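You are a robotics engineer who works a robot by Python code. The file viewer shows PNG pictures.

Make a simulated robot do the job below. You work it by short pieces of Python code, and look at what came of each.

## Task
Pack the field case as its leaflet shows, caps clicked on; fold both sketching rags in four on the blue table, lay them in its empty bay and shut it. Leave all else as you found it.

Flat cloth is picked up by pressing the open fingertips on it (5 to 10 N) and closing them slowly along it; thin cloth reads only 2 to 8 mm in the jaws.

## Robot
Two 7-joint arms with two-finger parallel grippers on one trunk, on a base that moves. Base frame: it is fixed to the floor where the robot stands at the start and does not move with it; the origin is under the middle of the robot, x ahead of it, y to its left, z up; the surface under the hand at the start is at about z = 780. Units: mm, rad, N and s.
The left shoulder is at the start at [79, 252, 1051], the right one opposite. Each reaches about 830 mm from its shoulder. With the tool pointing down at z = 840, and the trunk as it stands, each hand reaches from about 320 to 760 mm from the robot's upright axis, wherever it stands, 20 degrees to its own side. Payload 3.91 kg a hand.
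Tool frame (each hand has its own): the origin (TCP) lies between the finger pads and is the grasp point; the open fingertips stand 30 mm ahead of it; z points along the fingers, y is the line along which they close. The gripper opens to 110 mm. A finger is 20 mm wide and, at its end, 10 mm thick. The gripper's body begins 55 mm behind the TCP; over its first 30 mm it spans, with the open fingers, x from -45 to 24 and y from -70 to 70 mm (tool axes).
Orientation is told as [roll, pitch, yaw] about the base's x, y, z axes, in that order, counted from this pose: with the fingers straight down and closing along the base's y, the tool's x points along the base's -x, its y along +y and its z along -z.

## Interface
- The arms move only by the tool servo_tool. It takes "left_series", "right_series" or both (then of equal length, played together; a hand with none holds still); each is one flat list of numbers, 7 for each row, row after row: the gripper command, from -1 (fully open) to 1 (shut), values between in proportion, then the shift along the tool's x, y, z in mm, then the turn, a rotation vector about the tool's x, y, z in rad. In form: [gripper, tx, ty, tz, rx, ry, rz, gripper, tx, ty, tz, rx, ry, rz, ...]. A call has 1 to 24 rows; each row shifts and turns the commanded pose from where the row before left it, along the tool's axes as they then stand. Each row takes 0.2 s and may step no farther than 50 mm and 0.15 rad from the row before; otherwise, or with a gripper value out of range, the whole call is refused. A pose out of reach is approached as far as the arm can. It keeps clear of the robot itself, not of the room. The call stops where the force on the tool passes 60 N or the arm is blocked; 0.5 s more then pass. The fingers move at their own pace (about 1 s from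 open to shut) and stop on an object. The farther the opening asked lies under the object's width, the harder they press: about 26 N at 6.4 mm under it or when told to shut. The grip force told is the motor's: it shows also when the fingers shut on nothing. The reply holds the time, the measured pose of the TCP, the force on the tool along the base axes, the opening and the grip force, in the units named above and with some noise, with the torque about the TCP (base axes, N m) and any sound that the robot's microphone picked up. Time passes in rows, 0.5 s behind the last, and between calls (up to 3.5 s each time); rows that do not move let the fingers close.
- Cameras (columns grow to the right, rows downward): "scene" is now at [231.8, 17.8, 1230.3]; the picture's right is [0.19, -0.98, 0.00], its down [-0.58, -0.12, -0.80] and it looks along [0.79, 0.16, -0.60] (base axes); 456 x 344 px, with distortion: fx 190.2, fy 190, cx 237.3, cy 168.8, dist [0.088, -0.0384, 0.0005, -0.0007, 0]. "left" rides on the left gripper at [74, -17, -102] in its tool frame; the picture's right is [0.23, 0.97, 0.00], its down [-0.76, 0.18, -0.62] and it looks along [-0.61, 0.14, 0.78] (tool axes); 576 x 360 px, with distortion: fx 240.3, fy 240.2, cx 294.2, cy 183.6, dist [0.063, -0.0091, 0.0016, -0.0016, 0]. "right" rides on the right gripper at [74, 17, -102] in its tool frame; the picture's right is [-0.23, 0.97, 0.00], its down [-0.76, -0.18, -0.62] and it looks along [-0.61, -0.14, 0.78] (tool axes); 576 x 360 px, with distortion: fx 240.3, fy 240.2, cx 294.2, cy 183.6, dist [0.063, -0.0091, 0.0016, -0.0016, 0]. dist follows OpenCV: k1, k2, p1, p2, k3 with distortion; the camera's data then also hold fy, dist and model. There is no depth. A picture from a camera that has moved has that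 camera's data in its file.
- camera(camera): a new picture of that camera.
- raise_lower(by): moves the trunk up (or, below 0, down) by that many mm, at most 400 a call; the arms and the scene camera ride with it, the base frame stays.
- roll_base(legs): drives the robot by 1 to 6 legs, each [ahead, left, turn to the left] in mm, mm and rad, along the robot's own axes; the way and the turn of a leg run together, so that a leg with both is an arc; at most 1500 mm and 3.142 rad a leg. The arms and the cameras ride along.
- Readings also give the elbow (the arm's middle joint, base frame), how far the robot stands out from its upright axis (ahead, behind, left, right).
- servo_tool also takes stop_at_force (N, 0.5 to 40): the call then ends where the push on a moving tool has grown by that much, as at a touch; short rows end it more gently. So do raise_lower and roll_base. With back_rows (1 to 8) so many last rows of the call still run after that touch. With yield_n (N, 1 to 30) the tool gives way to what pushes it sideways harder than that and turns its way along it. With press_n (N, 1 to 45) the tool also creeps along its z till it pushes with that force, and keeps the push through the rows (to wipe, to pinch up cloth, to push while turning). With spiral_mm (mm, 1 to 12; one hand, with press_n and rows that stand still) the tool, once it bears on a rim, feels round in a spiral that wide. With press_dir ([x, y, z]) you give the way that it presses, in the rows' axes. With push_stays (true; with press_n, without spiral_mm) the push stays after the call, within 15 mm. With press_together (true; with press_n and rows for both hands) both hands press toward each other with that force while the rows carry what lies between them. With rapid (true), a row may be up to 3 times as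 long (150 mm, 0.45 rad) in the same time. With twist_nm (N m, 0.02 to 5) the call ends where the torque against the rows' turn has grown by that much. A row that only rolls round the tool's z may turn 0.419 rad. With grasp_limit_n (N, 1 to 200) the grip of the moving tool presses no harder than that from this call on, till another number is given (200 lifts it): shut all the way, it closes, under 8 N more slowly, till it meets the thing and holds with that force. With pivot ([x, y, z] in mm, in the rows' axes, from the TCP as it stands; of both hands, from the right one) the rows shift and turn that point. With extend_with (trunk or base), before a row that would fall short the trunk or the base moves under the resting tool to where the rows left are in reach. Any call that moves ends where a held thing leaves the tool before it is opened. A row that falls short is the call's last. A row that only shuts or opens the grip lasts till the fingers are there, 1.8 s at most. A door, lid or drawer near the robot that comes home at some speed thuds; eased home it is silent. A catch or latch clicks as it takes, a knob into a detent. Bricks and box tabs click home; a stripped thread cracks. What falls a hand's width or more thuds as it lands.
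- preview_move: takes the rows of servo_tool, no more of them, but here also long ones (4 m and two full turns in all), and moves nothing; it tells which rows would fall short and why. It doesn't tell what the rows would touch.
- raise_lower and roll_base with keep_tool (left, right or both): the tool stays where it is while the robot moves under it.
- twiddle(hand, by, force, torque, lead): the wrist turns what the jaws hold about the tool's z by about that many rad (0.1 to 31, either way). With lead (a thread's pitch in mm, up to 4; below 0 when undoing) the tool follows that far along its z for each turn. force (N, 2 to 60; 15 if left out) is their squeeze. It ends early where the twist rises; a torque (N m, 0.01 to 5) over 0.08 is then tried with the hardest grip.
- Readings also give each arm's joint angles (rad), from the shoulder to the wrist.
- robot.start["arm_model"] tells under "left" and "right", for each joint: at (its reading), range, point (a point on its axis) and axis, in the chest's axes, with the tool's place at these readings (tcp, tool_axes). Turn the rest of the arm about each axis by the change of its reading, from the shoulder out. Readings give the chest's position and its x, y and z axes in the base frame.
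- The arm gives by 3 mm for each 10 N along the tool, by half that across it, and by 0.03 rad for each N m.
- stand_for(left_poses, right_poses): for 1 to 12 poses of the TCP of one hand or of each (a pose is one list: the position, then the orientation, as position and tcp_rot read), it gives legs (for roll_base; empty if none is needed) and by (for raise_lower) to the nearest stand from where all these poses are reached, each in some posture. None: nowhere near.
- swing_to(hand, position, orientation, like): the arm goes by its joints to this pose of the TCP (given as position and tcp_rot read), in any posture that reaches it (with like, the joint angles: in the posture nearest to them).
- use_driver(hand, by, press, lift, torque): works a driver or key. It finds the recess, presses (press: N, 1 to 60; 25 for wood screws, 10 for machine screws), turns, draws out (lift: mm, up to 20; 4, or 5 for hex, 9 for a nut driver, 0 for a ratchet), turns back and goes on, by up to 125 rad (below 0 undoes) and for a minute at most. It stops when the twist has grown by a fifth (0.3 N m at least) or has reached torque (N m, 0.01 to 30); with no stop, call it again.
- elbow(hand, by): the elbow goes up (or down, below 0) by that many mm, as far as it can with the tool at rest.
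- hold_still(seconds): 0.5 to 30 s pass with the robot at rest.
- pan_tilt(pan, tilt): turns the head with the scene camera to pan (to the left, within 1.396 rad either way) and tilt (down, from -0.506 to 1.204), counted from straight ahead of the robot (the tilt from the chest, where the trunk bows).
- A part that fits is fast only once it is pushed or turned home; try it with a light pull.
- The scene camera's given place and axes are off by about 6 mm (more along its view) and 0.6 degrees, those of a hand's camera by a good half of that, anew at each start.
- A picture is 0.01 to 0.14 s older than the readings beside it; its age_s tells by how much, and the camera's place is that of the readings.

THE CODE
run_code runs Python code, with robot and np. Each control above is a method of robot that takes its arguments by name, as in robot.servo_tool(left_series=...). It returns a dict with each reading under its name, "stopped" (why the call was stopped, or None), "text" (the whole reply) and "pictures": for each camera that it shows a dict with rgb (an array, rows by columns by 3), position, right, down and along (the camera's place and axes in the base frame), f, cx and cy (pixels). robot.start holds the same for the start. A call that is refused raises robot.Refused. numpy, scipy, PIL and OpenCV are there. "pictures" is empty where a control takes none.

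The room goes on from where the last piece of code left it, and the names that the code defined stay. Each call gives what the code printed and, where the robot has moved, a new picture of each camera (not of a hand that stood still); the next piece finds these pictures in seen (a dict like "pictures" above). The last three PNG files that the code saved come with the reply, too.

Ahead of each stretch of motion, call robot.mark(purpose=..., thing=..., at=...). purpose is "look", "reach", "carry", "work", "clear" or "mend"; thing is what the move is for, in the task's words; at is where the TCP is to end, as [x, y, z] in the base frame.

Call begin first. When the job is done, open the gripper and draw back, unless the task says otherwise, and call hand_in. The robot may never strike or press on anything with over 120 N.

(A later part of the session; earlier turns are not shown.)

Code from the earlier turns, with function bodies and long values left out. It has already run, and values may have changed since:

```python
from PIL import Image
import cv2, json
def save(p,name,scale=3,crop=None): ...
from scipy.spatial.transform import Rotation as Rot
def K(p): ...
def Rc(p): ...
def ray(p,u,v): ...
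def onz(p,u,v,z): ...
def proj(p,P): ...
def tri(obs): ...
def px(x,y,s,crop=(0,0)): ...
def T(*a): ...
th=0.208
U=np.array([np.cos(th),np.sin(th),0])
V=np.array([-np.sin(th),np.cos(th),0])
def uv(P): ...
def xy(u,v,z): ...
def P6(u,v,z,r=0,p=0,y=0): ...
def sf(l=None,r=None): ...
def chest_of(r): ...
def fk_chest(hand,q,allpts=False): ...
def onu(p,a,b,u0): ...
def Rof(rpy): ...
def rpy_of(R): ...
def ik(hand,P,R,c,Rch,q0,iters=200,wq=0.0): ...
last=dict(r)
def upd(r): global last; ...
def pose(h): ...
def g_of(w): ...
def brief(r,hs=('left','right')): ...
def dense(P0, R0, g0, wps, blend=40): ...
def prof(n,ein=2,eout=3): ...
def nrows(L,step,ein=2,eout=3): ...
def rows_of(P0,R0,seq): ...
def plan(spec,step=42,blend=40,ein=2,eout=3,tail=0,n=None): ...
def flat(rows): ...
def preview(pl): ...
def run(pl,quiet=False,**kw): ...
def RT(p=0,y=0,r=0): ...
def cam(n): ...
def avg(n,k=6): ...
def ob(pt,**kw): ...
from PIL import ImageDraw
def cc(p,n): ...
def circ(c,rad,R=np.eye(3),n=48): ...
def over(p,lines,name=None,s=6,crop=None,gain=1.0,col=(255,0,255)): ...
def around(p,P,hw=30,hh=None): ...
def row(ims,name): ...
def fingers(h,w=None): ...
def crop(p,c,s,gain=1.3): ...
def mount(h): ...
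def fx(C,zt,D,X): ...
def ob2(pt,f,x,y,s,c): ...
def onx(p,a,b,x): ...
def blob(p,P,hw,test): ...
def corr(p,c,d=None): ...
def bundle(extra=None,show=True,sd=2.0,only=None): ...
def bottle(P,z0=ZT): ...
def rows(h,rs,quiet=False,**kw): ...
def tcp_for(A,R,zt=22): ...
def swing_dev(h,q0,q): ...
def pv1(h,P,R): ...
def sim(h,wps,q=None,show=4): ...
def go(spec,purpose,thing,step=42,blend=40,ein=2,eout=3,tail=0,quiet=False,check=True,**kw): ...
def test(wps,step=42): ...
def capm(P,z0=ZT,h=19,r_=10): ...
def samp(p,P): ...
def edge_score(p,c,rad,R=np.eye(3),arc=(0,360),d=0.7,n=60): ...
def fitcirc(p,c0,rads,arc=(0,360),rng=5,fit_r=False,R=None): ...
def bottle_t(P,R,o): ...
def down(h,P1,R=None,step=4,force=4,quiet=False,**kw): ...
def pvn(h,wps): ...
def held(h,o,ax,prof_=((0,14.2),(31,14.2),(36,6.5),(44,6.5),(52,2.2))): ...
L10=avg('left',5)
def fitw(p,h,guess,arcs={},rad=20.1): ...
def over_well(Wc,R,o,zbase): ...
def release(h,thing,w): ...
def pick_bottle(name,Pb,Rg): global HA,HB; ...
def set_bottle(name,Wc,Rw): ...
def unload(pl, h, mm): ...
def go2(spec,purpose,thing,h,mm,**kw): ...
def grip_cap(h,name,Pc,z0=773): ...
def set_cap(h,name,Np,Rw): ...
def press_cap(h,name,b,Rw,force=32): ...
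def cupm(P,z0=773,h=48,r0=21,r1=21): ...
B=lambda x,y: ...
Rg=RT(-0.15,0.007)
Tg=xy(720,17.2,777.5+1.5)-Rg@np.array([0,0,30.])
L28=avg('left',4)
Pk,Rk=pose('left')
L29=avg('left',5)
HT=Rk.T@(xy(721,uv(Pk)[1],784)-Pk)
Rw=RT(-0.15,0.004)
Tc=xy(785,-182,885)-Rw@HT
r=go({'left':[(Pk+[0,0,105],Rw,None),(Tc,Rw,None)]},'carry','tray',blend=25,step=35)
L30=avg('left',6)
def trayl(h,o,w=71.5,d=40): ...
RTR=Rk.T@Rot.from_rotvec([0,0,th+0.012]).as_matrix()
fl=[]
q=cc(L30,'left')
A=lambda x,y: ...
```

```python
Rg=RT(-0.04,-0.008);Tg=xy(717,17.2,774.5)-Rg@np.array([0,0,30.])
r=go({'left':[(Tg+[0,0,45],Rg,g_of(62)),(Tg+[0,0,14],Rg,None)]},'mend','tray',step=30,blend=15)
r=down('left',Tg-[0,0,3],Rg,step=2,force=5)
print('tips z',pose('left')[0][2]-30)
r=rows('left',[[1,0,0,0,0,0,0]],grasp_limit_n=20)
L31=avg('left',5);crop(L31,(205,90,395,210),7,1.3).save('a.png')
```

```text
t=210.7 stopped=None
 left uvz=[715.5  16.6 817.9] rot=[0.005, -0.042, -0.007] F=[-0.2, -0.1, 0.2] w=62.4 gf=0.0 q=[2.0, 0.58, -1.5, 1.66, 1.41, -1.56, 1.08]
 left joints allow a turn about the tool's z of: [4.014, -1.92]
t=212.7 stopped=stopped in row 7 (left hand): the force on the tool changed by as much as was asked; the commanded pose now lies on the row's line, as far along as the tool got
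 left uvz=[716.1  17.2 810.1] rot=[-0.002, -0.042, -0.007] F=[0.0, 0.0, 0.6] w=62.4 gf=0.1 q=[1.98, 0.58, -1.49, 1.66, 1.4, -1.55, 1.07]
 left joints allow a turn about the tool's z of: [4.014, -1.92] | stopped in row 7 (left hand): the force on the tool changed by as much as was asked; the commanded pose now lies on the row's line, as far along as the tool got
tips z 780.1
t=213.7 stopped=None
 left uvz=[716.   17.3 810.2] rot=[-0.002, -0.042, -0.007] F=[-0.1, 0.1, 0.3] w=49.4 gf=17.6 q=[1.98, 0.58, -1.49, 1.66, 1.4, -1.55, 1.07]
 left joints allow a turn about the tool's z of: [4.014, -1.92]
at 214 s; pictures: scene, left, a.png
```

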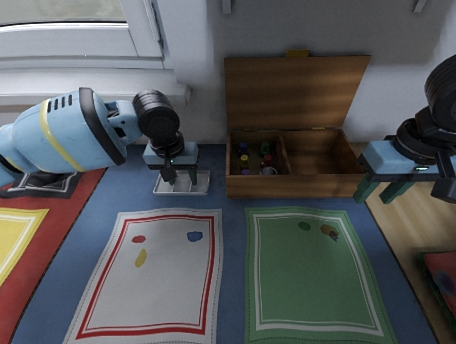

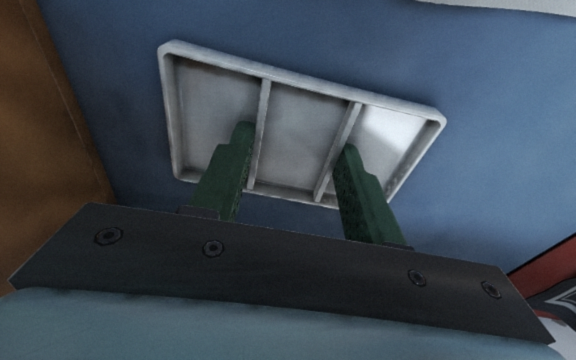

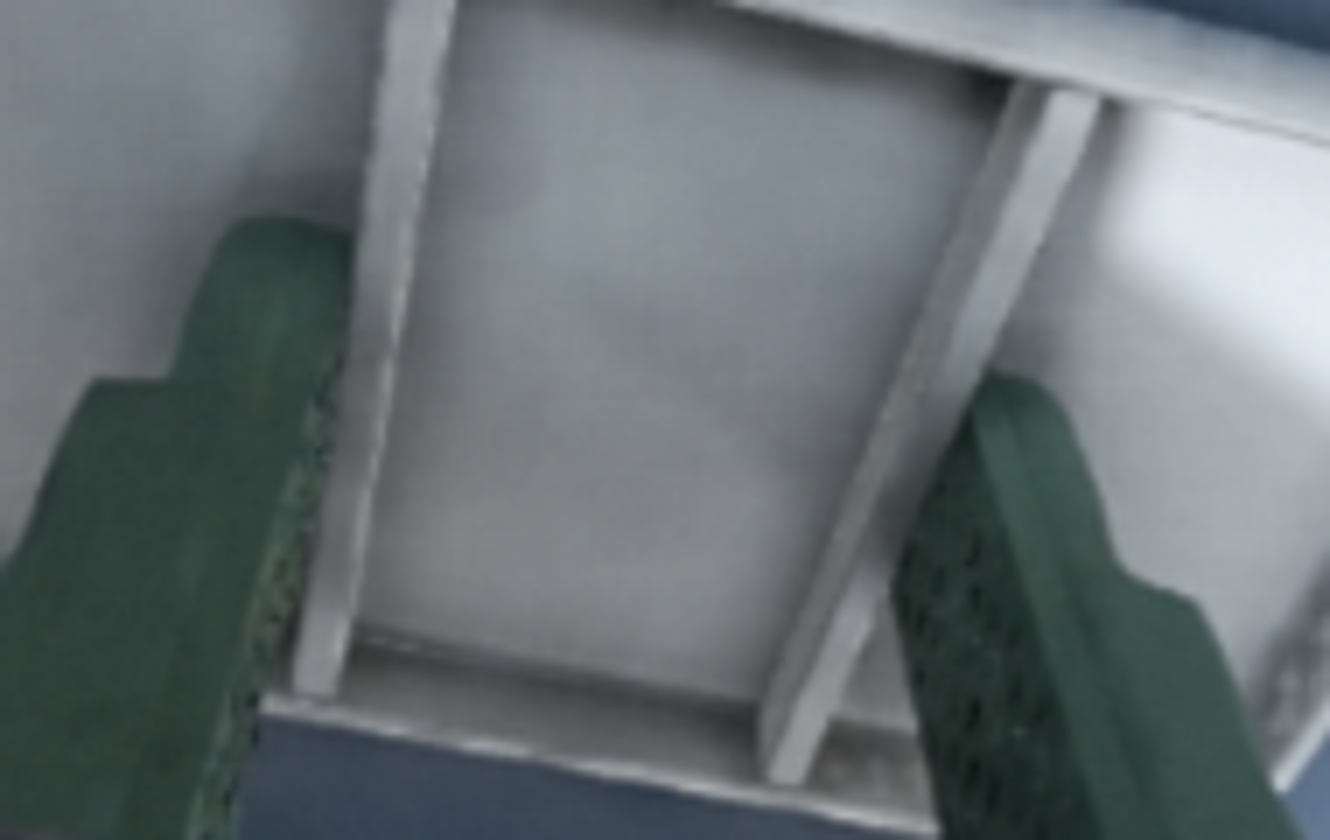

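```python
Pk,Rk=pose('left')
r=go({'left':[(Pk+[0,0,15],Rk,None)]},'carry','tray',step=4,ein=1,eout=1,tail=2)
L32=avg('left',5)
row([crop(L31,(150,30,450,220),3,1.3),crop(L32,(150,30,450,220),3,1.3)],'a.png')
```

```text
t=215.2 stopped=None
 left uvz=[716.3  17.6 824.6] rot=[-0.002, -0.042, -0.007] F=[-0.1, 0.1, -0.3] w=49.4 gf=17.9 q=[2.0, 0.58, -1.48, 1.66, 1.41, -1.57, 1.07]
 left joints allow a turn about the tool's z of: [4.014, -1.92]
at 215 s; pictures: scene, left, a.png
```

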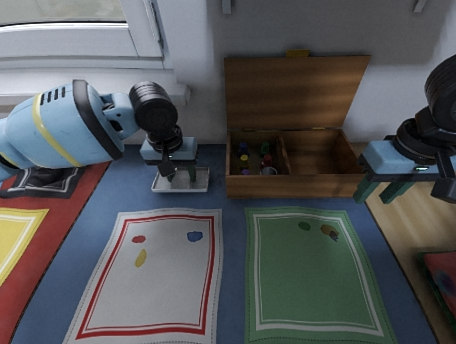

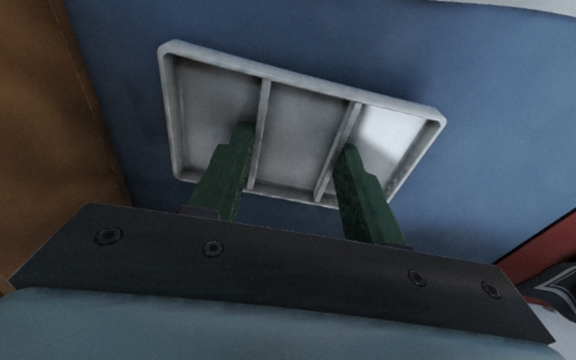

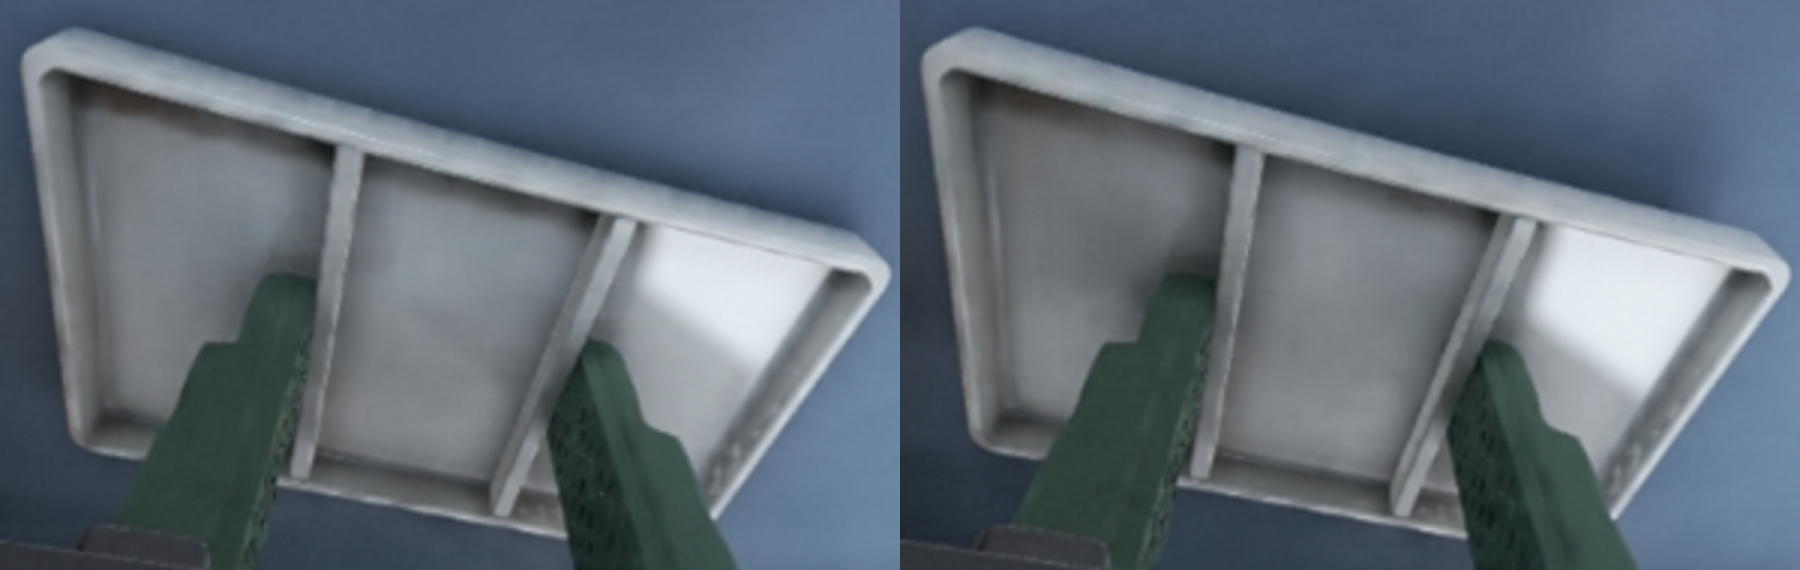

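```python
q=cc(L31,'left');A=lambda x,y:(q,*px(x,y,3,(150,30)))
for n,a in dict(d1b=A(300,476),d2b=A(501,514),d1f=A(350,149),d2f=A(625,220),R1=A(24,80),R2=A(66,420),L1=A(878,295),L2=A(722,510),B1=A(330,492),B2=A(550,536)).items(): print(n,uv(onz(*a,784)),end='; ')
HT=Rk.T@(xy(720.5,uv(Pk)[1],784)-Pk);RTR=Rk.T@Rot.from_rotvec([0,0,th-0.008]).as_matrix();print(HT)
Rw=RT(-0.04,0.004);Tc=xy(788,-181,880)-Rw@HT
print(pvn('left',[(Tc,Rw),(xy(801,-181,850)-Rw@HT,Rw)]))
P,R=pose('left')
r=go({'left':[(np.array([P[0],P[1],912]),Rw,None),(Tc+[0,0,5]+V*40-U*10,Rw,None),(Tc,Rw,None)]},'carry','tray',blend=30,step=24,ein=3,eout=3)
L33=avg('left',6)
over(cc(L33,'left'),trayl('left',HT),'a.png',4,(120,0,490,240),1.7)
```

```text
d1b [754.5  -6.6 784. ]; d2b [755.4  40.3 784. ]; d1f [682.6  -6.  784. ]; d2f [683.4  40.6 784. ]; R1 [684.7 -53.9 784. ]; R2 [750.1 -55.1 784. ]; L1 [686.5  89.2 784. ]; L2 [742.   88.7 784. ]; B1 [757.9   0.6 784. ]; B2 [759.8  53.7 784. ]; [-3.4  0.1 26.4]
every row is in reach
t=218.8 stopped=None
 left uvz=[ 782.8 -182.1  906.6] rot=[-0.004, -0.035, 0.003] F=[-0.5, -0.1, -0.2] w=49.4 gf=17.4 q=[2.17, -0.12, -1.43, 0.82, 1.47, -1.66, 0.94]
 left joints allow a turn about the tool's z of: [3.84, -2.094]
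at 219 s; pictures: scene, left, a.png
```

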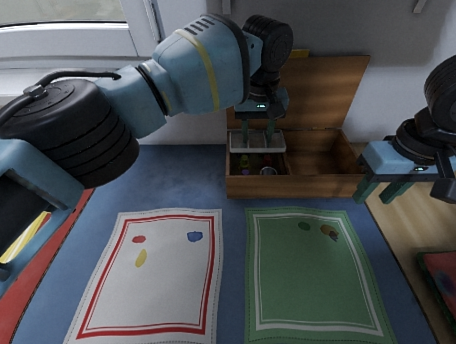

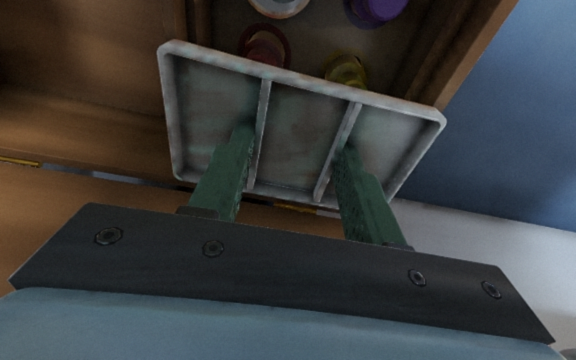

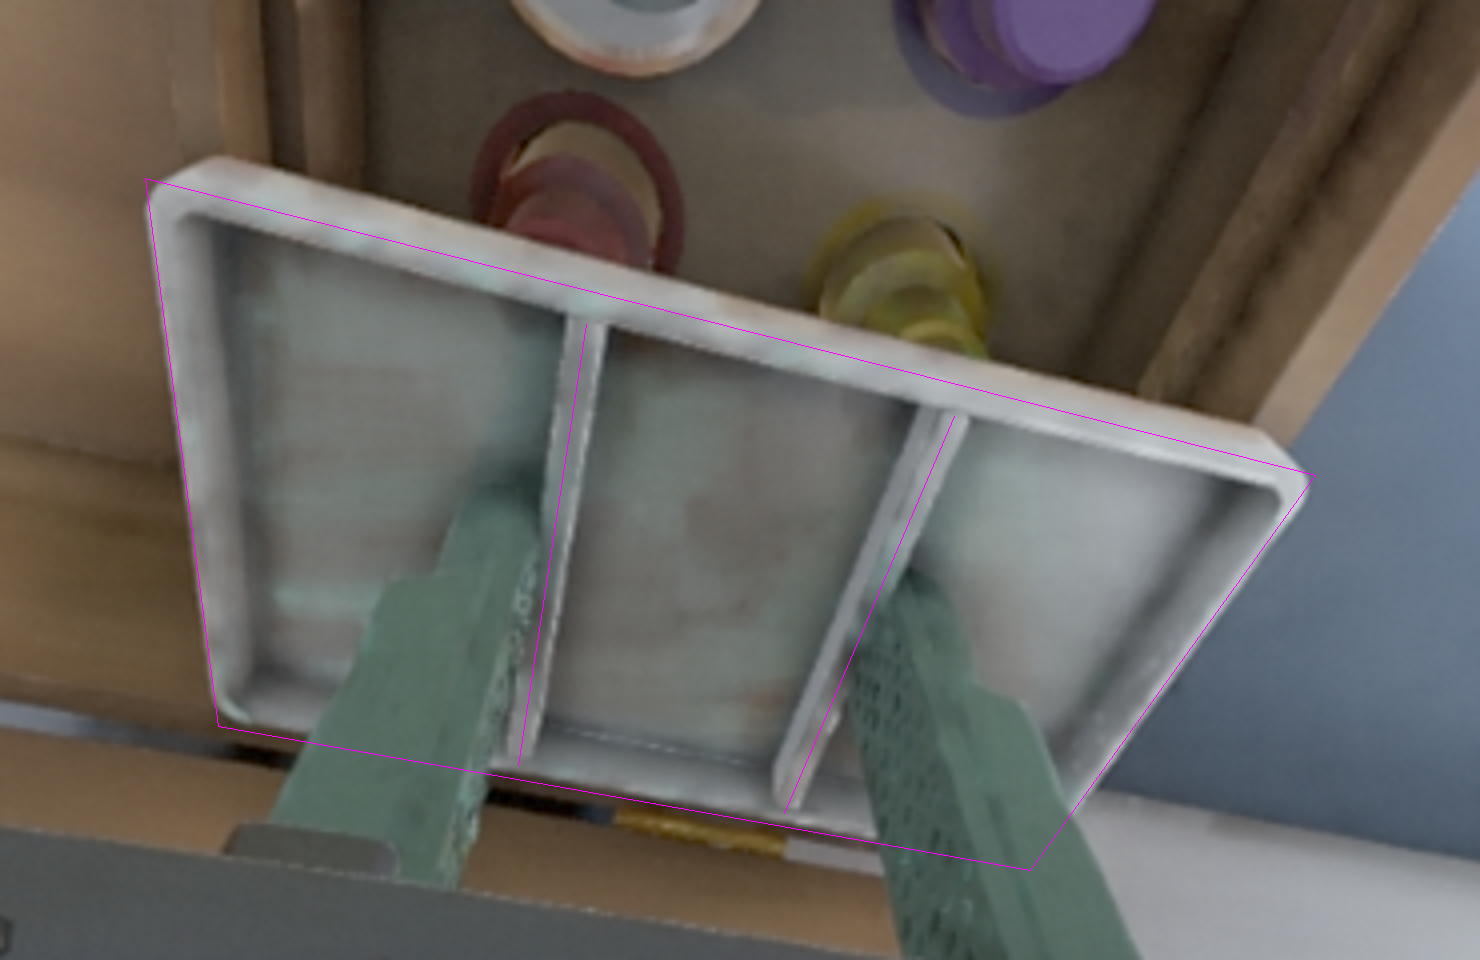

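```python
q=cc(L33,'left')
row([crop(L33,(145,0,225,60),10,1.8),crop(L33,(385,0,505,125),7,1.8)],'a.png')
def line_scan(p,u0,u1,z,v0,v1,n=30):
    vs=np.arange(v0,v1,0.25);us=np.linspace(u0,u1,n)
    return vs,np.array([samp(p,np.array([xy(u,v,z) for u in us])).mean() for v in vs])
for (v0,v1) in((-270,-240),(-125,-95)):
    vs,I=line_scan(q,712,740,858,v0,v1);print([(float(v),int(i)) for v,i in zip(vs[::3],I[::3])])
print(uv(fitcirc(q,xy(762,-214,797),[20.1],(100,260),3)[0]),uv(fitcirc(q,xy(711,-211,828.5),[21.8],(-60,60),3)[0]))
```

```text
[(-270.0, 62), (-269.25, 61), (-268.5, 59), (-267.75, 58), (-267.0, 57), (-266.25, 56), (-265.5, 54), (-264.75, 53), (-264.0, 52), (-263.25, 51), (-262.5, 50), (-261.75, 49), (-261.0, 48), (-260.25, 47), (-259.5, 46), (-258.75, 45), (-258.0, 45), (-257.25, 45), (-256.5, 45), (-255.75, 45), (-255.0, 45), (-254.25, 44), (-253.5, 42), (-252.75, 40), (-252.0, 38), (-251.25, 36), (-250.5, 34), (-249.75, 31), (-249.0, 26), (-248.25, 17), (-247.5, 12), (-246.75, 11), (-246.0, 14), (-245.25, 16), (-244.5, 22), (-243.75, 37), (-243.0, 37), (-242.25, 32), (-241.5, 27), (-240.75, 22)]
[(-125.0, 28), (-124.25, 28), (-123.5, 28), (-122.75, 25), (-122.0, 23), (-121.25, 20), (-120.5, 16), (-119.75, 14), (-119.0, 11), (-118.25, 13), (-117.5, 16), (-116.75, 20), (-116.0, 24), (-115.25, 27), (-114.5, 30), (-113.75, 32), (-113.0, 33), (-112.25, 34), (-111.5, 34), (-110.75, 34), (-110.0, 35), (-109.25, 40), (-108.5, 57), (-107.75, 76), (-107.0, 80), (-106.25, 80), (-105.5, 79), (-104.75, 79), (-104.0, 79), (-103.25, 79), (-102.5, 78), (-101.75, 80), (-101.0, 87), (-100.25, 84), (-99.5, 83), (-98.75, 85), (-98.0, 85), (-97.25, 86), (-96.5, 87), (-95.75, 87)]
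[ 760.7 -214.2  797. ] [ 710.8 -211.2  828.5]
at 219 s; pictures: a.png
```

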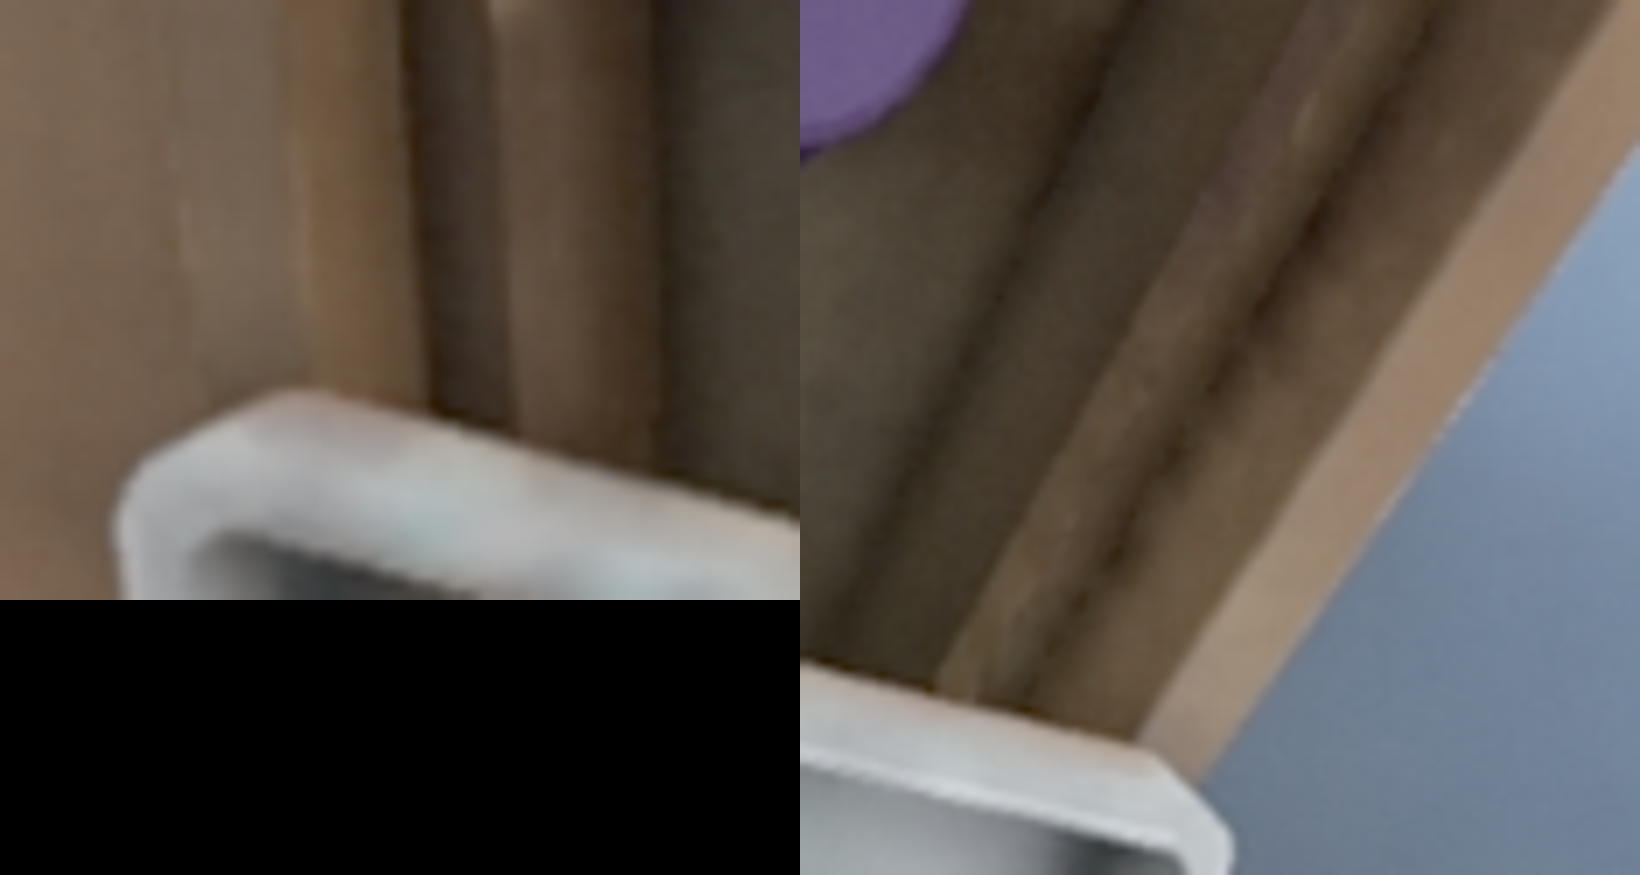

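```python
A=lambda x,y:(q,*px(x,y,10,(145,0)));B=lambda x,y:(q,*px(x-800,y,7,(385,0)))
for z in (856,858,860):
    print(z,[uv(onz(*a,z)) for a in(A(288,10),A(305,380),A(168,10),A(190,380),B(1600,30),B(1150,725),B(1635,155),B(1205,770))])
for z in (838,843,848):
    print(z,[uv(onz(*a,z)) for a in(A(405,10),A(430,400),A(492,10),A(518,420),B(1430,20),B(1035,695))])
print([uv(onz(*a,797)) for a in(A(655,20),A(660,440),B(1130,10),B(830,640))])
q10=cc(L10,'left');print('back wall foot',[uv(onz(q10,*px(x-720,y,5,(200,20)),797)) for x,y in((1010,455),(1340,520),(1685,585))],'top',[uv(onz(q10,*px(x-720,y,5,(200,20)),858)) for x,y in((800,672),(1600,803))])
print('L10 walls',[uv(onz(q10,*px(x-720,y,5,(200,20)),858)) for x,y in((938,20),(942,620),(895,20),(905,620))])
```

```text
856 [array([ 734.1, -254.3,  856. ]), array([ 749.4, -255.2,  856. ]), array([ 735.5, -259.7,  856. ]), array([ 750.9, -260.8,  856. ]), array([ 700.8, -107.1,  856. ]), array([ 747.9, -106.5,  856. ]), array([706. , -99.5, 856. ]), array([750.4, -99.6, 856. ])]
858 [array([ 733.7, -253.6,  858. ]), array([ 748.8, -254.4,  858. ]), array([ 735.2, -258.9,  858. ]), array([ 750.3, -259.9,  858. ]), array([ 700.9, -108.4,  858. ]), array([ 747.4, -107.8,  858. ]), array([ 706. , -100.9,  858. ]), array([ 749.8, -101. ,  858. ])]
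860 [array([ 733.4, -252.8,  860. ]), array([ 748.3, -253.6,  860. ]), array([ 734.8, -258.1,  860. ]), array([ 749.8, -259.1,  860. ]), array([ 701. , -109.7,  860. ]), array([ 746.8, -109.1,  860. ]), array([ 706.1, -102.3,  860. ]), array([ 749.3, -102.3,  860. ])]
838 [array([ 735.6, -255.2,  838. ]), array([ 753.6, -255.2,  838. ]), array([ 734.4, -250.8,  838. ]), array([ 753.3, -250.4,  838. ]), array([ 701.7, -107.9,  838. ]), array([ 752.5, -107. ,  838. ])]
843 [array([ 734.8, -253.5,  843. ]), array([ 752.2, -253.5,  843. ]), array([ 733.7, -249.3,  843. ]), array([ 752. , -248.8,  843. ]), array([ 701.9, -110.7,  843. ]), array([ 751.2, -109.8,  843. ])]
848 [array([ 734. , -251.8,  848. ]), array([ 750.9, -251.8,  848. ]), array([ 732.9, -247.7,  848. ]), array([ 750.6, -247.3,  848. ]), array([ 702.1, -113.5,  848. ]), array([ 749.9, -112.7,  848. ])]
[array([ 738.6, -253.4,  797. ]), array([ 763.1, -253.3,  797. ]), array([ 704.7, -111.7,  797. ]), array([ 763. , -110.1,  797. ])]
back wall foot [array([ 844.5, -250.6,  797. ]), array([ 844.5, -182.7,  797. ]), array([ 844.6, -107.5,  797. ])] top [array([ 850.1, -276.6,  858. ]), array([ 848.8, -133.7,  858. ])]
L10 walls [array([ 747.5, -254.9,  858. ]), array([ 832. , -253.2,  858. ]), array([ 748.4, -259.3,  858. ]), array([ 833.5, -259.1,  858. ])]
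at 219 s; pictures: none, as the robot has not moved
```

```python
Rw=RT(-0.04,0.006);Ta=xy(799.5,-181,873)-Rw@HT;Tb=xy(799.5,-181,846)-Rw@HT
r=go({'left':[(Ta,Rw,None)]},'carry','tray',step=7,ein=1,eout=1)
L34=avg('left',6)
robot.mark(purpose="carry", thing="tray", at=list(Tb+[0,0,6]))
r=down('left',Tb,Rw,step=2.5,force=3);P,R=pose('left');print('rim centre',uv(P+R@HT))
L35=avg('left',6)
over(cc(L35,'left'),[],'a.png',4,(120,0,490,240),1.8)
```

```text
t=219.9 stopped=None
 left uvz=[ 795.3 -180.5  899.6] rot=[0.005, -0.042, 0.003] F=[0.4, -0.1, -0.1] w=49.4 gf=17.3 q=[2.16, -0.16, -1.44, 0.72, 1.45, -1.64, 0.87]
 left joints allow a turn about the tool's z of: [3.84, -2.094]
t=222.3 stopped=stopped in row 10 (left hand): the force on the tool changed by as much as was asked; the commanded pose now lies on the row's line, as far along as the tool got
 left uvz=[ 795.4 -181.8  880.2] rot=[-0.003, -0.042, 0.003] F=[-0.1, -0.3, 0.6] w=49.4 gf=17.0 q=[2.13, -0.16, -1.44, 0.72, 1.43, -1.61, 0.88]
 left joints allow a turn about the tool's z of: [3.84, -2.094] | stopped in row 10 (left hand): the force on the tool changed by as much as was asked; the commanded pose now lies on the row's line, as far along as the tool got
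rim centre [ 799.9 -181.8  854. ]
at 222 s; pictures: scene, left, a.png
```

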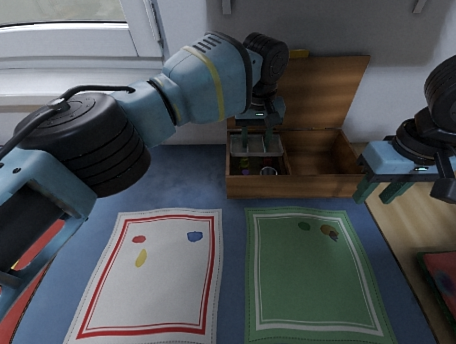

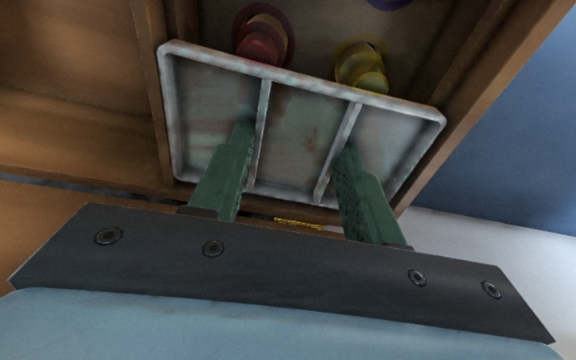

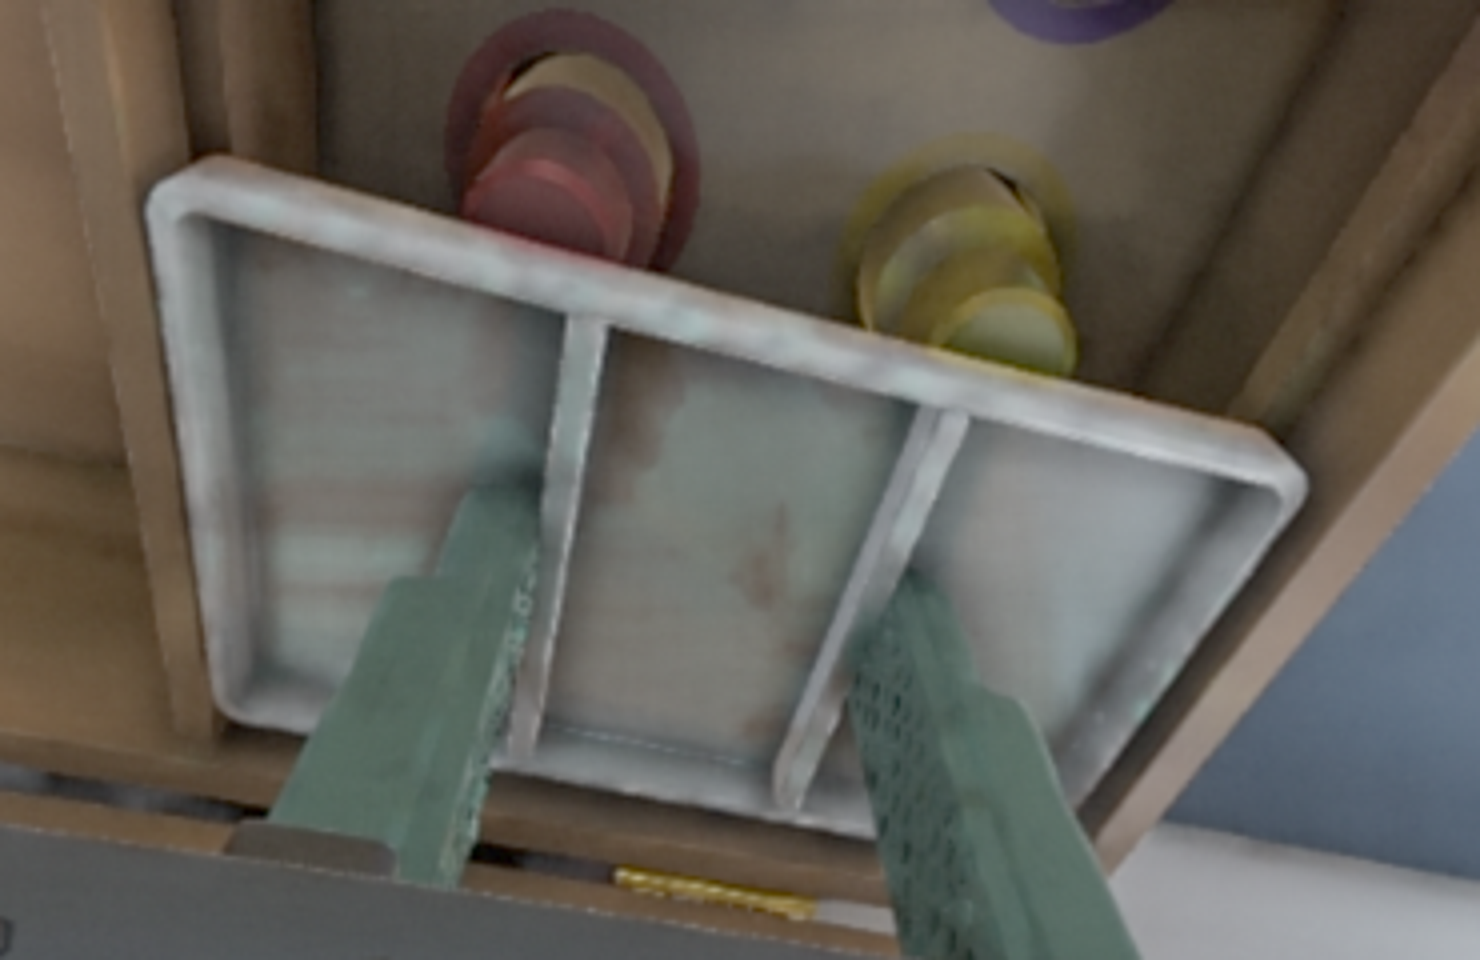

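```python
release('left','tray',62)
P,R=pose('left')
r=go({'left':[(P+[0,0,32],None,None),(xy(700,-60,912),RT(0,-0.4),None),(xy(560,120,890),RT(0,-1.2),g_of(32))]},'clear','tray',blend=25)
S14=avg('scene',6);crop(S14,(215,105,375,205),8,1.8).save('a.png')
h2=np.pi/2
Lw=[P6(404,132,805,y=-h2),P6(510,132,915,y=-h2),P6(620,135,815,y=-h2)];Rw_=[P6(404,-84,805,y=h2),P6(510,-84,915,y=h2),P6(620,-80,815,y=h2)]
Lg=[P6(408,-163,805,y=-h2),P6(510,-165,915,y=-h2),P6(620,-170,815,y=-h2)];Rg_=[P6(402,-379,805,y=h2),P6(510,-384,915,y=h2),P6(620,-388,815,y=h2)]
print('white',sf(Lw,Rw_));print('green',sf(Lg,Rg_));print('both',sf(Lw+Lg,Rw_+Rg_))
print('both+bay',sf(Lw+Lg,Rw_+Rg_+[P6(820,-348,930,r=-0.3,y=h2)]))
```

```text
t=226.2 stopped=None
 left uvz=[559.2 119.1 889.6] rot=[-0.005, 0.0, -1.196] F=[0.1, 0.0, 0.4] w=32.5 gf=0.0 q=[2.0, 1.07, -1.3, 2.3, 1.62, -1.72, 0.04]
 left joints allow a turn about the tool's z of: [2.967, -2.967]
white legs: [[0.0, 0.0, 0.262]] by: 100.0
green legs: [[0.0, 0.0, -0.262]] by: 100.0
both legs: [[-75.0, 0.0, 0.0]] by: 100.0
both+bay legs: None by: None
at 226 s; pictures: scene, left, a.png
```

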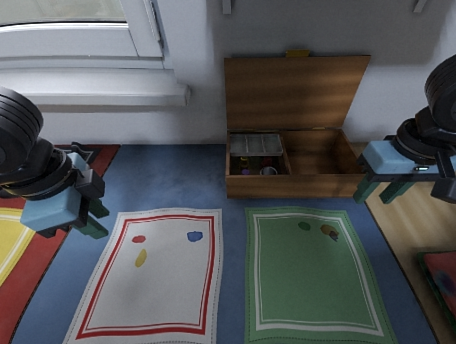

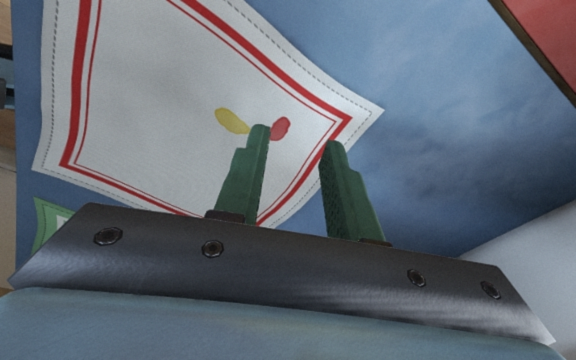

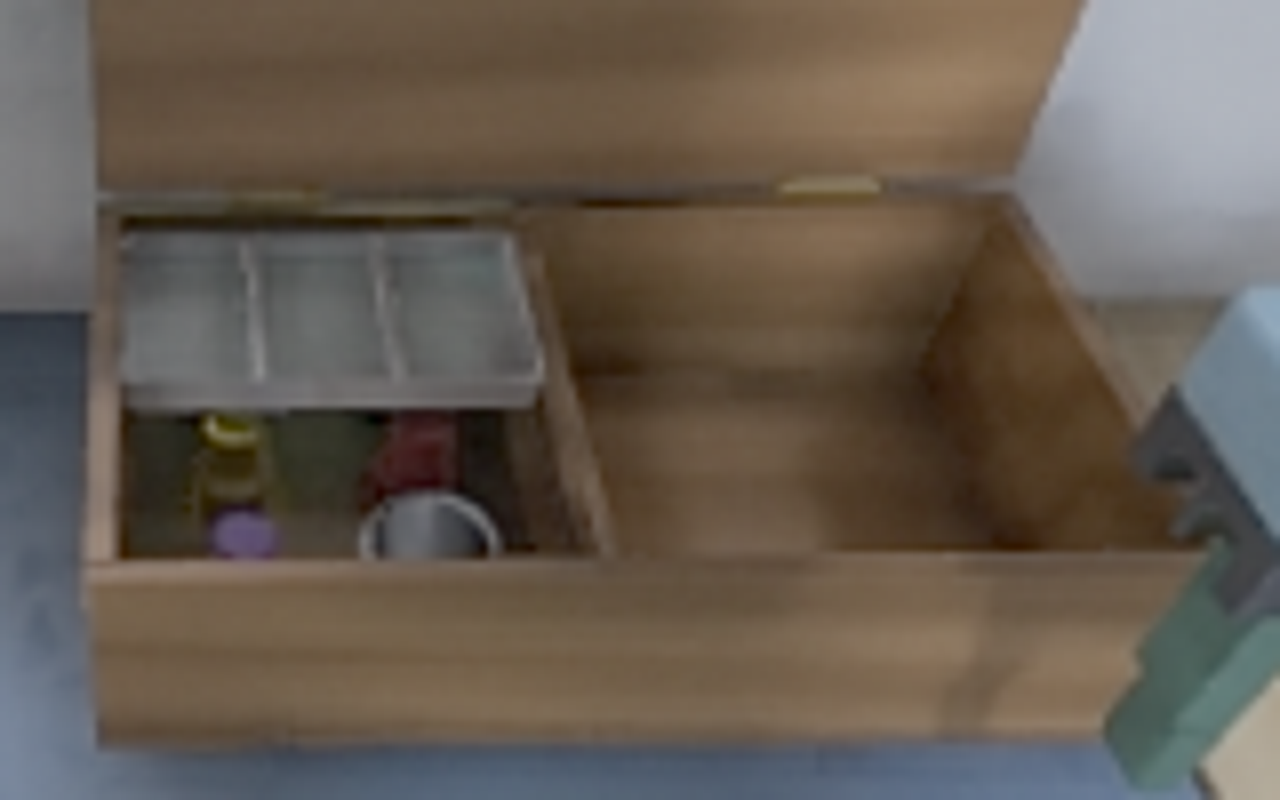

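```python
def chest_at(u0,v0,b):
    pit=0.574-0.001*b;Rch=Rot.from_euler('yz',[pit,th]).as_matrix()
    return xy(u0+62-0.115*b,v0,1062+b),Rch
def simpath(h,wps,u0,v0,b,q=None):
    c,Rch=chest_at(u0,v0,b);q=np.array([2.0,0.9,-1.35,2.0,1.6,-1.7,0.5]) if q is None else q;out=[]
    for P,R in wps:
        q,e1,e2=ik(h,P,R,c,Rch,q,100);out.append('q2 %.2f q4 %.2f q6 %.2f e%.0f'%(q[1],q[3],q[5],e1))
    return ' | '.join(out)
for u0,b in((90,100),(60,0),(60,80),(30,0),(30,80)):
    print(u0,b)
    print(' L white',simpath('left',[(xy(404,132,805),RT(0,-h2)),(xy(450,132,900),RT(0,-h2)),(xy(620,135,815),RT(0,-h2))],u0,-132,b))
    print(' R green',simpath('right',[(xy(402,-379,805),RT(0,h2)),(xy(450,-379,900),RT(0,h2)),(xy(620,-388,815),RT(0,h2))],u0,-132,b))
    print(' R bay',simpath('right',[(xy(811,-348,935),RT(0,h2,-0.3)),(xy(705,-348,825),RT(0,h2))],u0,-132,b))
```

```text
90 100
 L white q2 1.15 q4 2.39 q6 -1.36 e0 | q2 1.14 q4 2.37 q6 -1.52 e0 | q2 0.80 q4 1.62 q6 -1.37 e0
 R green q2 1.10 q4 2.39 q6 -1.39 e0 | q2 1.09 q4 2.37 q6 -1.53 e0 | q2 0.78 q4 1.62 q6 -1.38 e0
 R bay q2 0.39 q4 0.93 q6 -1.31 e0 | q2 0.50 q4 1.18 q6 -1.41 e0
60 0
 L white q2 1.18 q4 2.46 q6 -1.55 e0 | q2 1.11 q4 2.31 q6 -1.73 e0 | q2 0.80 q4 1.63 q6 -1.59 e0
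 R green q2 1.12 q4 2.47 q6 -1.57 e0 | q2 1.05 q4 2.31 q6 -1.73 e0 | q2 0.78 q4 1.63 q6 -1.59 e0
 R bay q2 0.28 q4 0.72 q6 -1.46 e0 | q2 0.49 q4 1.16 q6 -1.60 e0
60 80
 L white q2 1.13 q4 2.34 q6 -1.40 e0 | q2 1.10 q4 2.28 q6 -1.56 e0 | q2 0.75 q4 1.52 q6 -1.42 e0
 R green q2 1.08 q4 2.34 q6 -1.42 e0 | q2 1.05 q4 2.28 q6 -1.57 e0 | q2 0.73 q4 1.52 q6 -1.42 e0
 R bay q2 0.25 q4 0.65 q6 -1.31 e0 | q2 0.43 q4 1.02 q6 -1.45 e0
30 0
 L white q2 1.14 q4 2.36 q6 -1.56 e0 | q2 1.06 q4 2.20 q6 -1.73 e0 | q2 0.73 q4 1.48 q6 -1.59 e0
 R green q2 1.08 q4 2.37 q6 -1.57 e0 | q2 1.01 q4 2.20 q6 -1.73 e0 | q2 0.71 q4 1.48 q6 -1.59 e0
 R bay q2 0.01 q4 0.14 q6 -1.38 e6 | q2 -0.03 q4 0.06 q6 -1.58 e31
30 80
 L white q2 1.09 q4 2.24 q6 -1.39 e0 | q2 1.05 q4 2.17 q6 -1.56 e0 | q2 0.68 q4 1.36 q6 -1.42 e0
 R green q2 1.04 q4 2.25 q6 -1.41 e0 | q2 1.00 q4 2.17 q6 -1.57 e0 | q2 0.66 q4 1.36 q6 -1.42 e0
 R bay q2 0.11 q4 0.35 q6 -1.26 e14 | q2 0.30 q4 0.76 q6 -1.42 e0
at 226 s; pictures: none, as the robot has not moved
```

```python
robot.mark(purpose="reach", thing="white rag", at=list(xy(480,119,890)))
r=upd(robot.roll_base(legs=[[-80,0,0]]));print(uv(r['robot x, y, heading']),r['stopped'])
r=upd(robot.raise_lower(by=90,keep_tool='both'));brief(r);print(r['chest position'],r['chest axes'],r['head pan, tilt'])
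r=upd(robot.pan_tilt(pan=0.0,tilt=0.95));print(r['head pan, tilt'],r['stopped'])
S15=avg('scene',6);save(S15,'a.png',3)
```

```text
[  82.2 -133.5    0.2] None
t=229.6 stopped=None
 left uvz=[477.5 119.8 889.1] rot=[-0.005, 0.002, -1.194] F=[0.4, -0.4, 0.3] w=32.5 gf=0.1 q=[1.76, 1.05, -1.46, 2.23, 1.39, -1.56, -0.02]
 right uvz=[ 519.3 -398.3  906.3] rot=[-0.011, 0.016, 0.003] F=[0.1, 0.3, 0.2] w=39.7 gf=0.0 q=[1.8, 1.0, -1.43, 2.08, 1.44, -1.6, 1.06]
[154.3, -103.7, 1148.8] [[0.8759, 0.184, -0.4461], [-0.2056, 0.9786, 0.0], [0.4366, 0.0917, 0.895]] [0.0, 0.852]
[0.0, 0.948] None
at 231 s; pictures: scene, right, left, a.png
```

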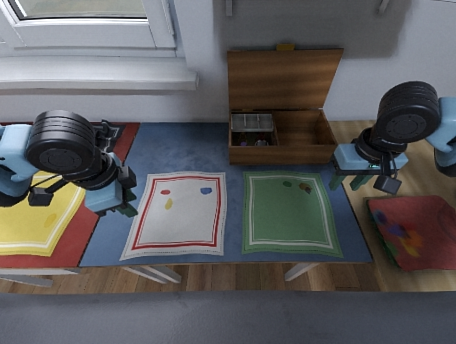

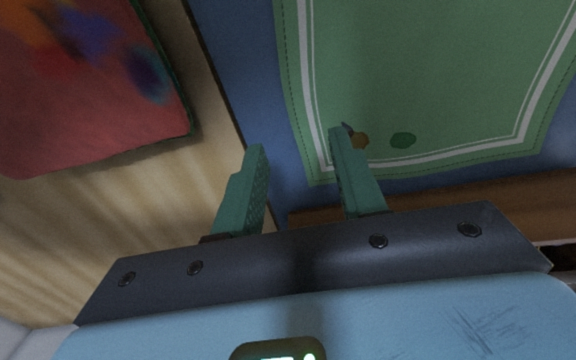

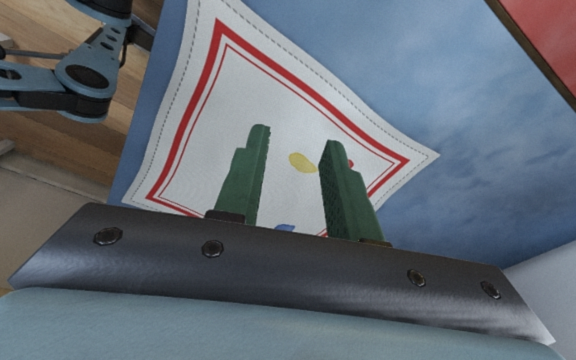

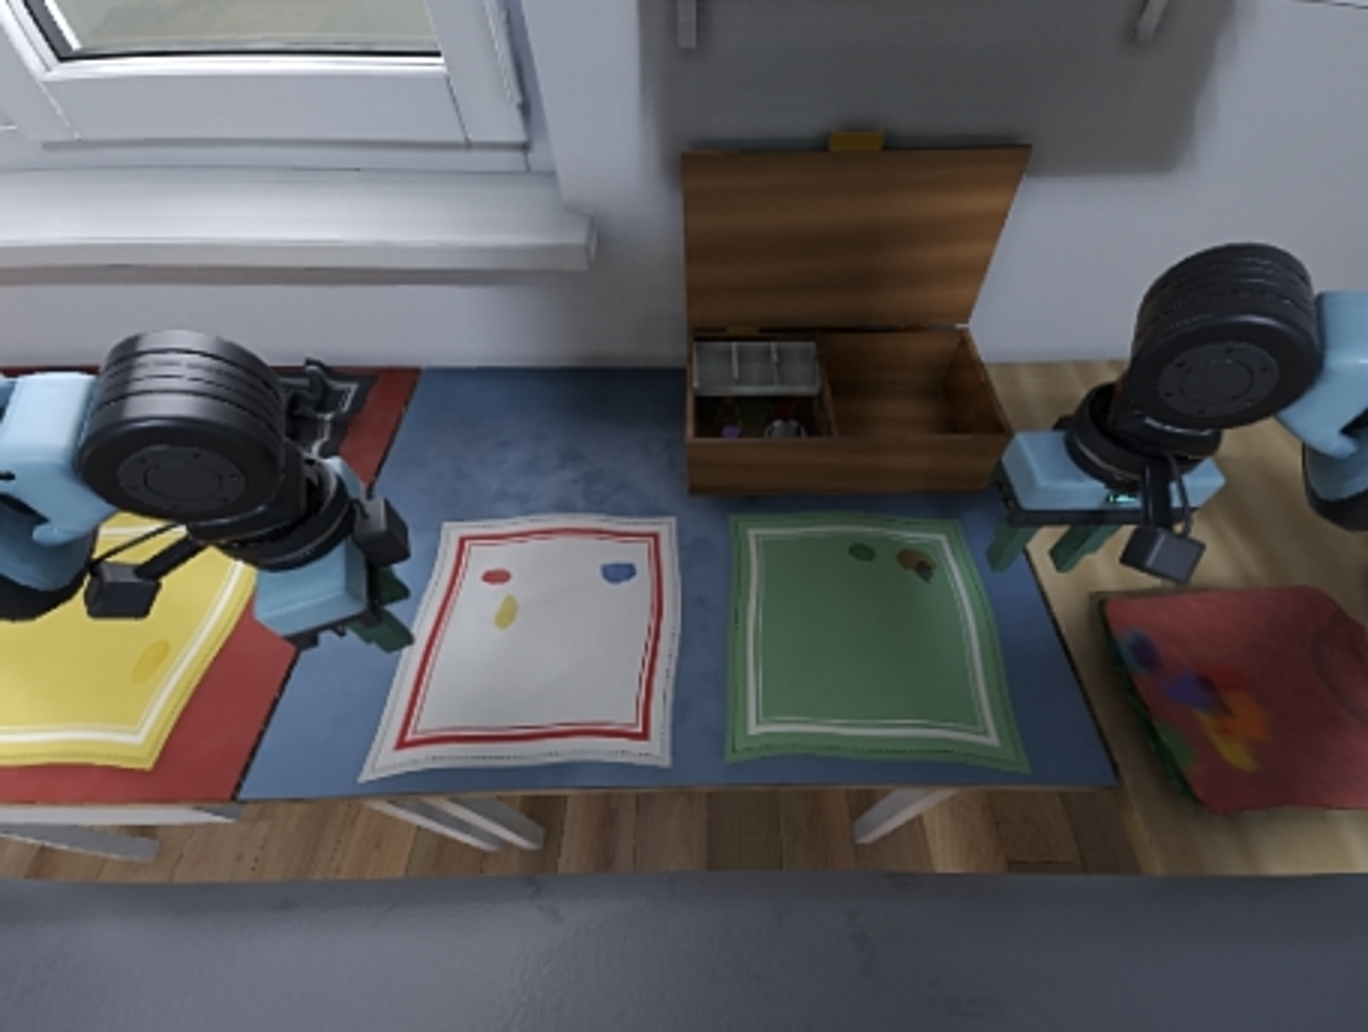

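```python
def topview(p,u0,u1,v0,v1,z=775,s=2.5,gain=1.3,grid=50):
    us=np.arange(u1,u0,-1/s);vs=np.arange(v1,v0,-1/s);UU,VV=np.meshgrid(us,vs,indexing='ij')
    P=UU[...,None]*U+VV[...,None]*V+np.array([0,0,z]);c=(P-np.array(p['position']))@Rc(p)
    zz=np.maximum(c[...,2],1e-3);x=c[...,0]/zz;y=c[...,1]/zz;k1,k2,p1,p2,k3=p['dist'];r2=x*x+y*y;f=1+k1*r2+k2*r2*r2
    X_=(x*f+2*p1*x*y+p2*(r2+2*x*x))*p['f']+p['cx'];Y_=(y*f+p1*(r2+2*y*y)+2*p2*x*y)*p['fy']+p['cy'];X_[r2>2.6]=-9
    a=np.clip(255*(np.asarray(p['rgb'],float)/255)**(1/gain),0,255).astype(np.uint8)
    im=Image.fromarray(cv2.remap(a,X_.astype(np.float32),Y_.astype(np.float32),cv2.INTER_CUBIC));d=ImageDraw.Draw(im)
    for u in range(int(np.ceil(u0/grid))*grid,int(u1),grid):
        d.text((2,(u1-u)*s-11),str(u),fill=(255,255,0))
        for v in range(int(np.ceil(v0/grid))*grid,int(v1),grid):
            X0,Y0=(v1-v)*s,(u1-u)*s;d.line([(X0-4,Y0),(X0+4,Y0)],fill=(255,0,255));d.line([(X0,Y0-4),(X0,Y0+4)],fill=(255,0,255))
    for v in range(int(np.ceil(v0/grid))*grid,int(v1),grid): d.text(((v1-v)*s+2,2),str(v),fill=(255,255,0))
    return im
topview(cc(S15,'scene'),350,690,-470,200,s=2.2).save('a.png')
RL=RT(0,-h2);RR=RT(0,h2)
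r=go({'right':[(xy(450,-220,880),RT(0,0.9),None),(xy(409,-90,850),RR,g_of(32))],'left':[(xy(404,135,850),RL,g_of(32))]},'reach','white rag')
L36=avg('left',4);R21=avg('right',4)
row([topview(cc(L36,'left'),350,480,50,190,s=5,grid=20),topview(cc(R21,'right'),350,480,-140,0,s=5,grid=20)],'b.png')
```

```text
t=234.2 stopped=None
 right uvz=[408.7 -89.5 851.7] rot=[0.005, -0.002, 1.57] F=[0.0, 0.3, 0.4] w=32.8 gf=0.1 q=[1.76, 0.11, -1.65, 1.96, 1.28, -1.57, 0.28]
 left uvz=[404.  134.8 850.1] rot=[0.0, 0.002, -1.566] F=[0.2, 0.0, 0.0] w=32.5 gf=0.1 q=[1.63, 1.19, -1.55, 2.44, 1.21, -1.46, -0.3]
 left joints allow a turn about the tool's z of: [2.618, -3.316] | right joints allow a turn about the tool's z of: [2.793, -3.316]
at 234 s; pictures: scene, right, left, a.png, b.png
```

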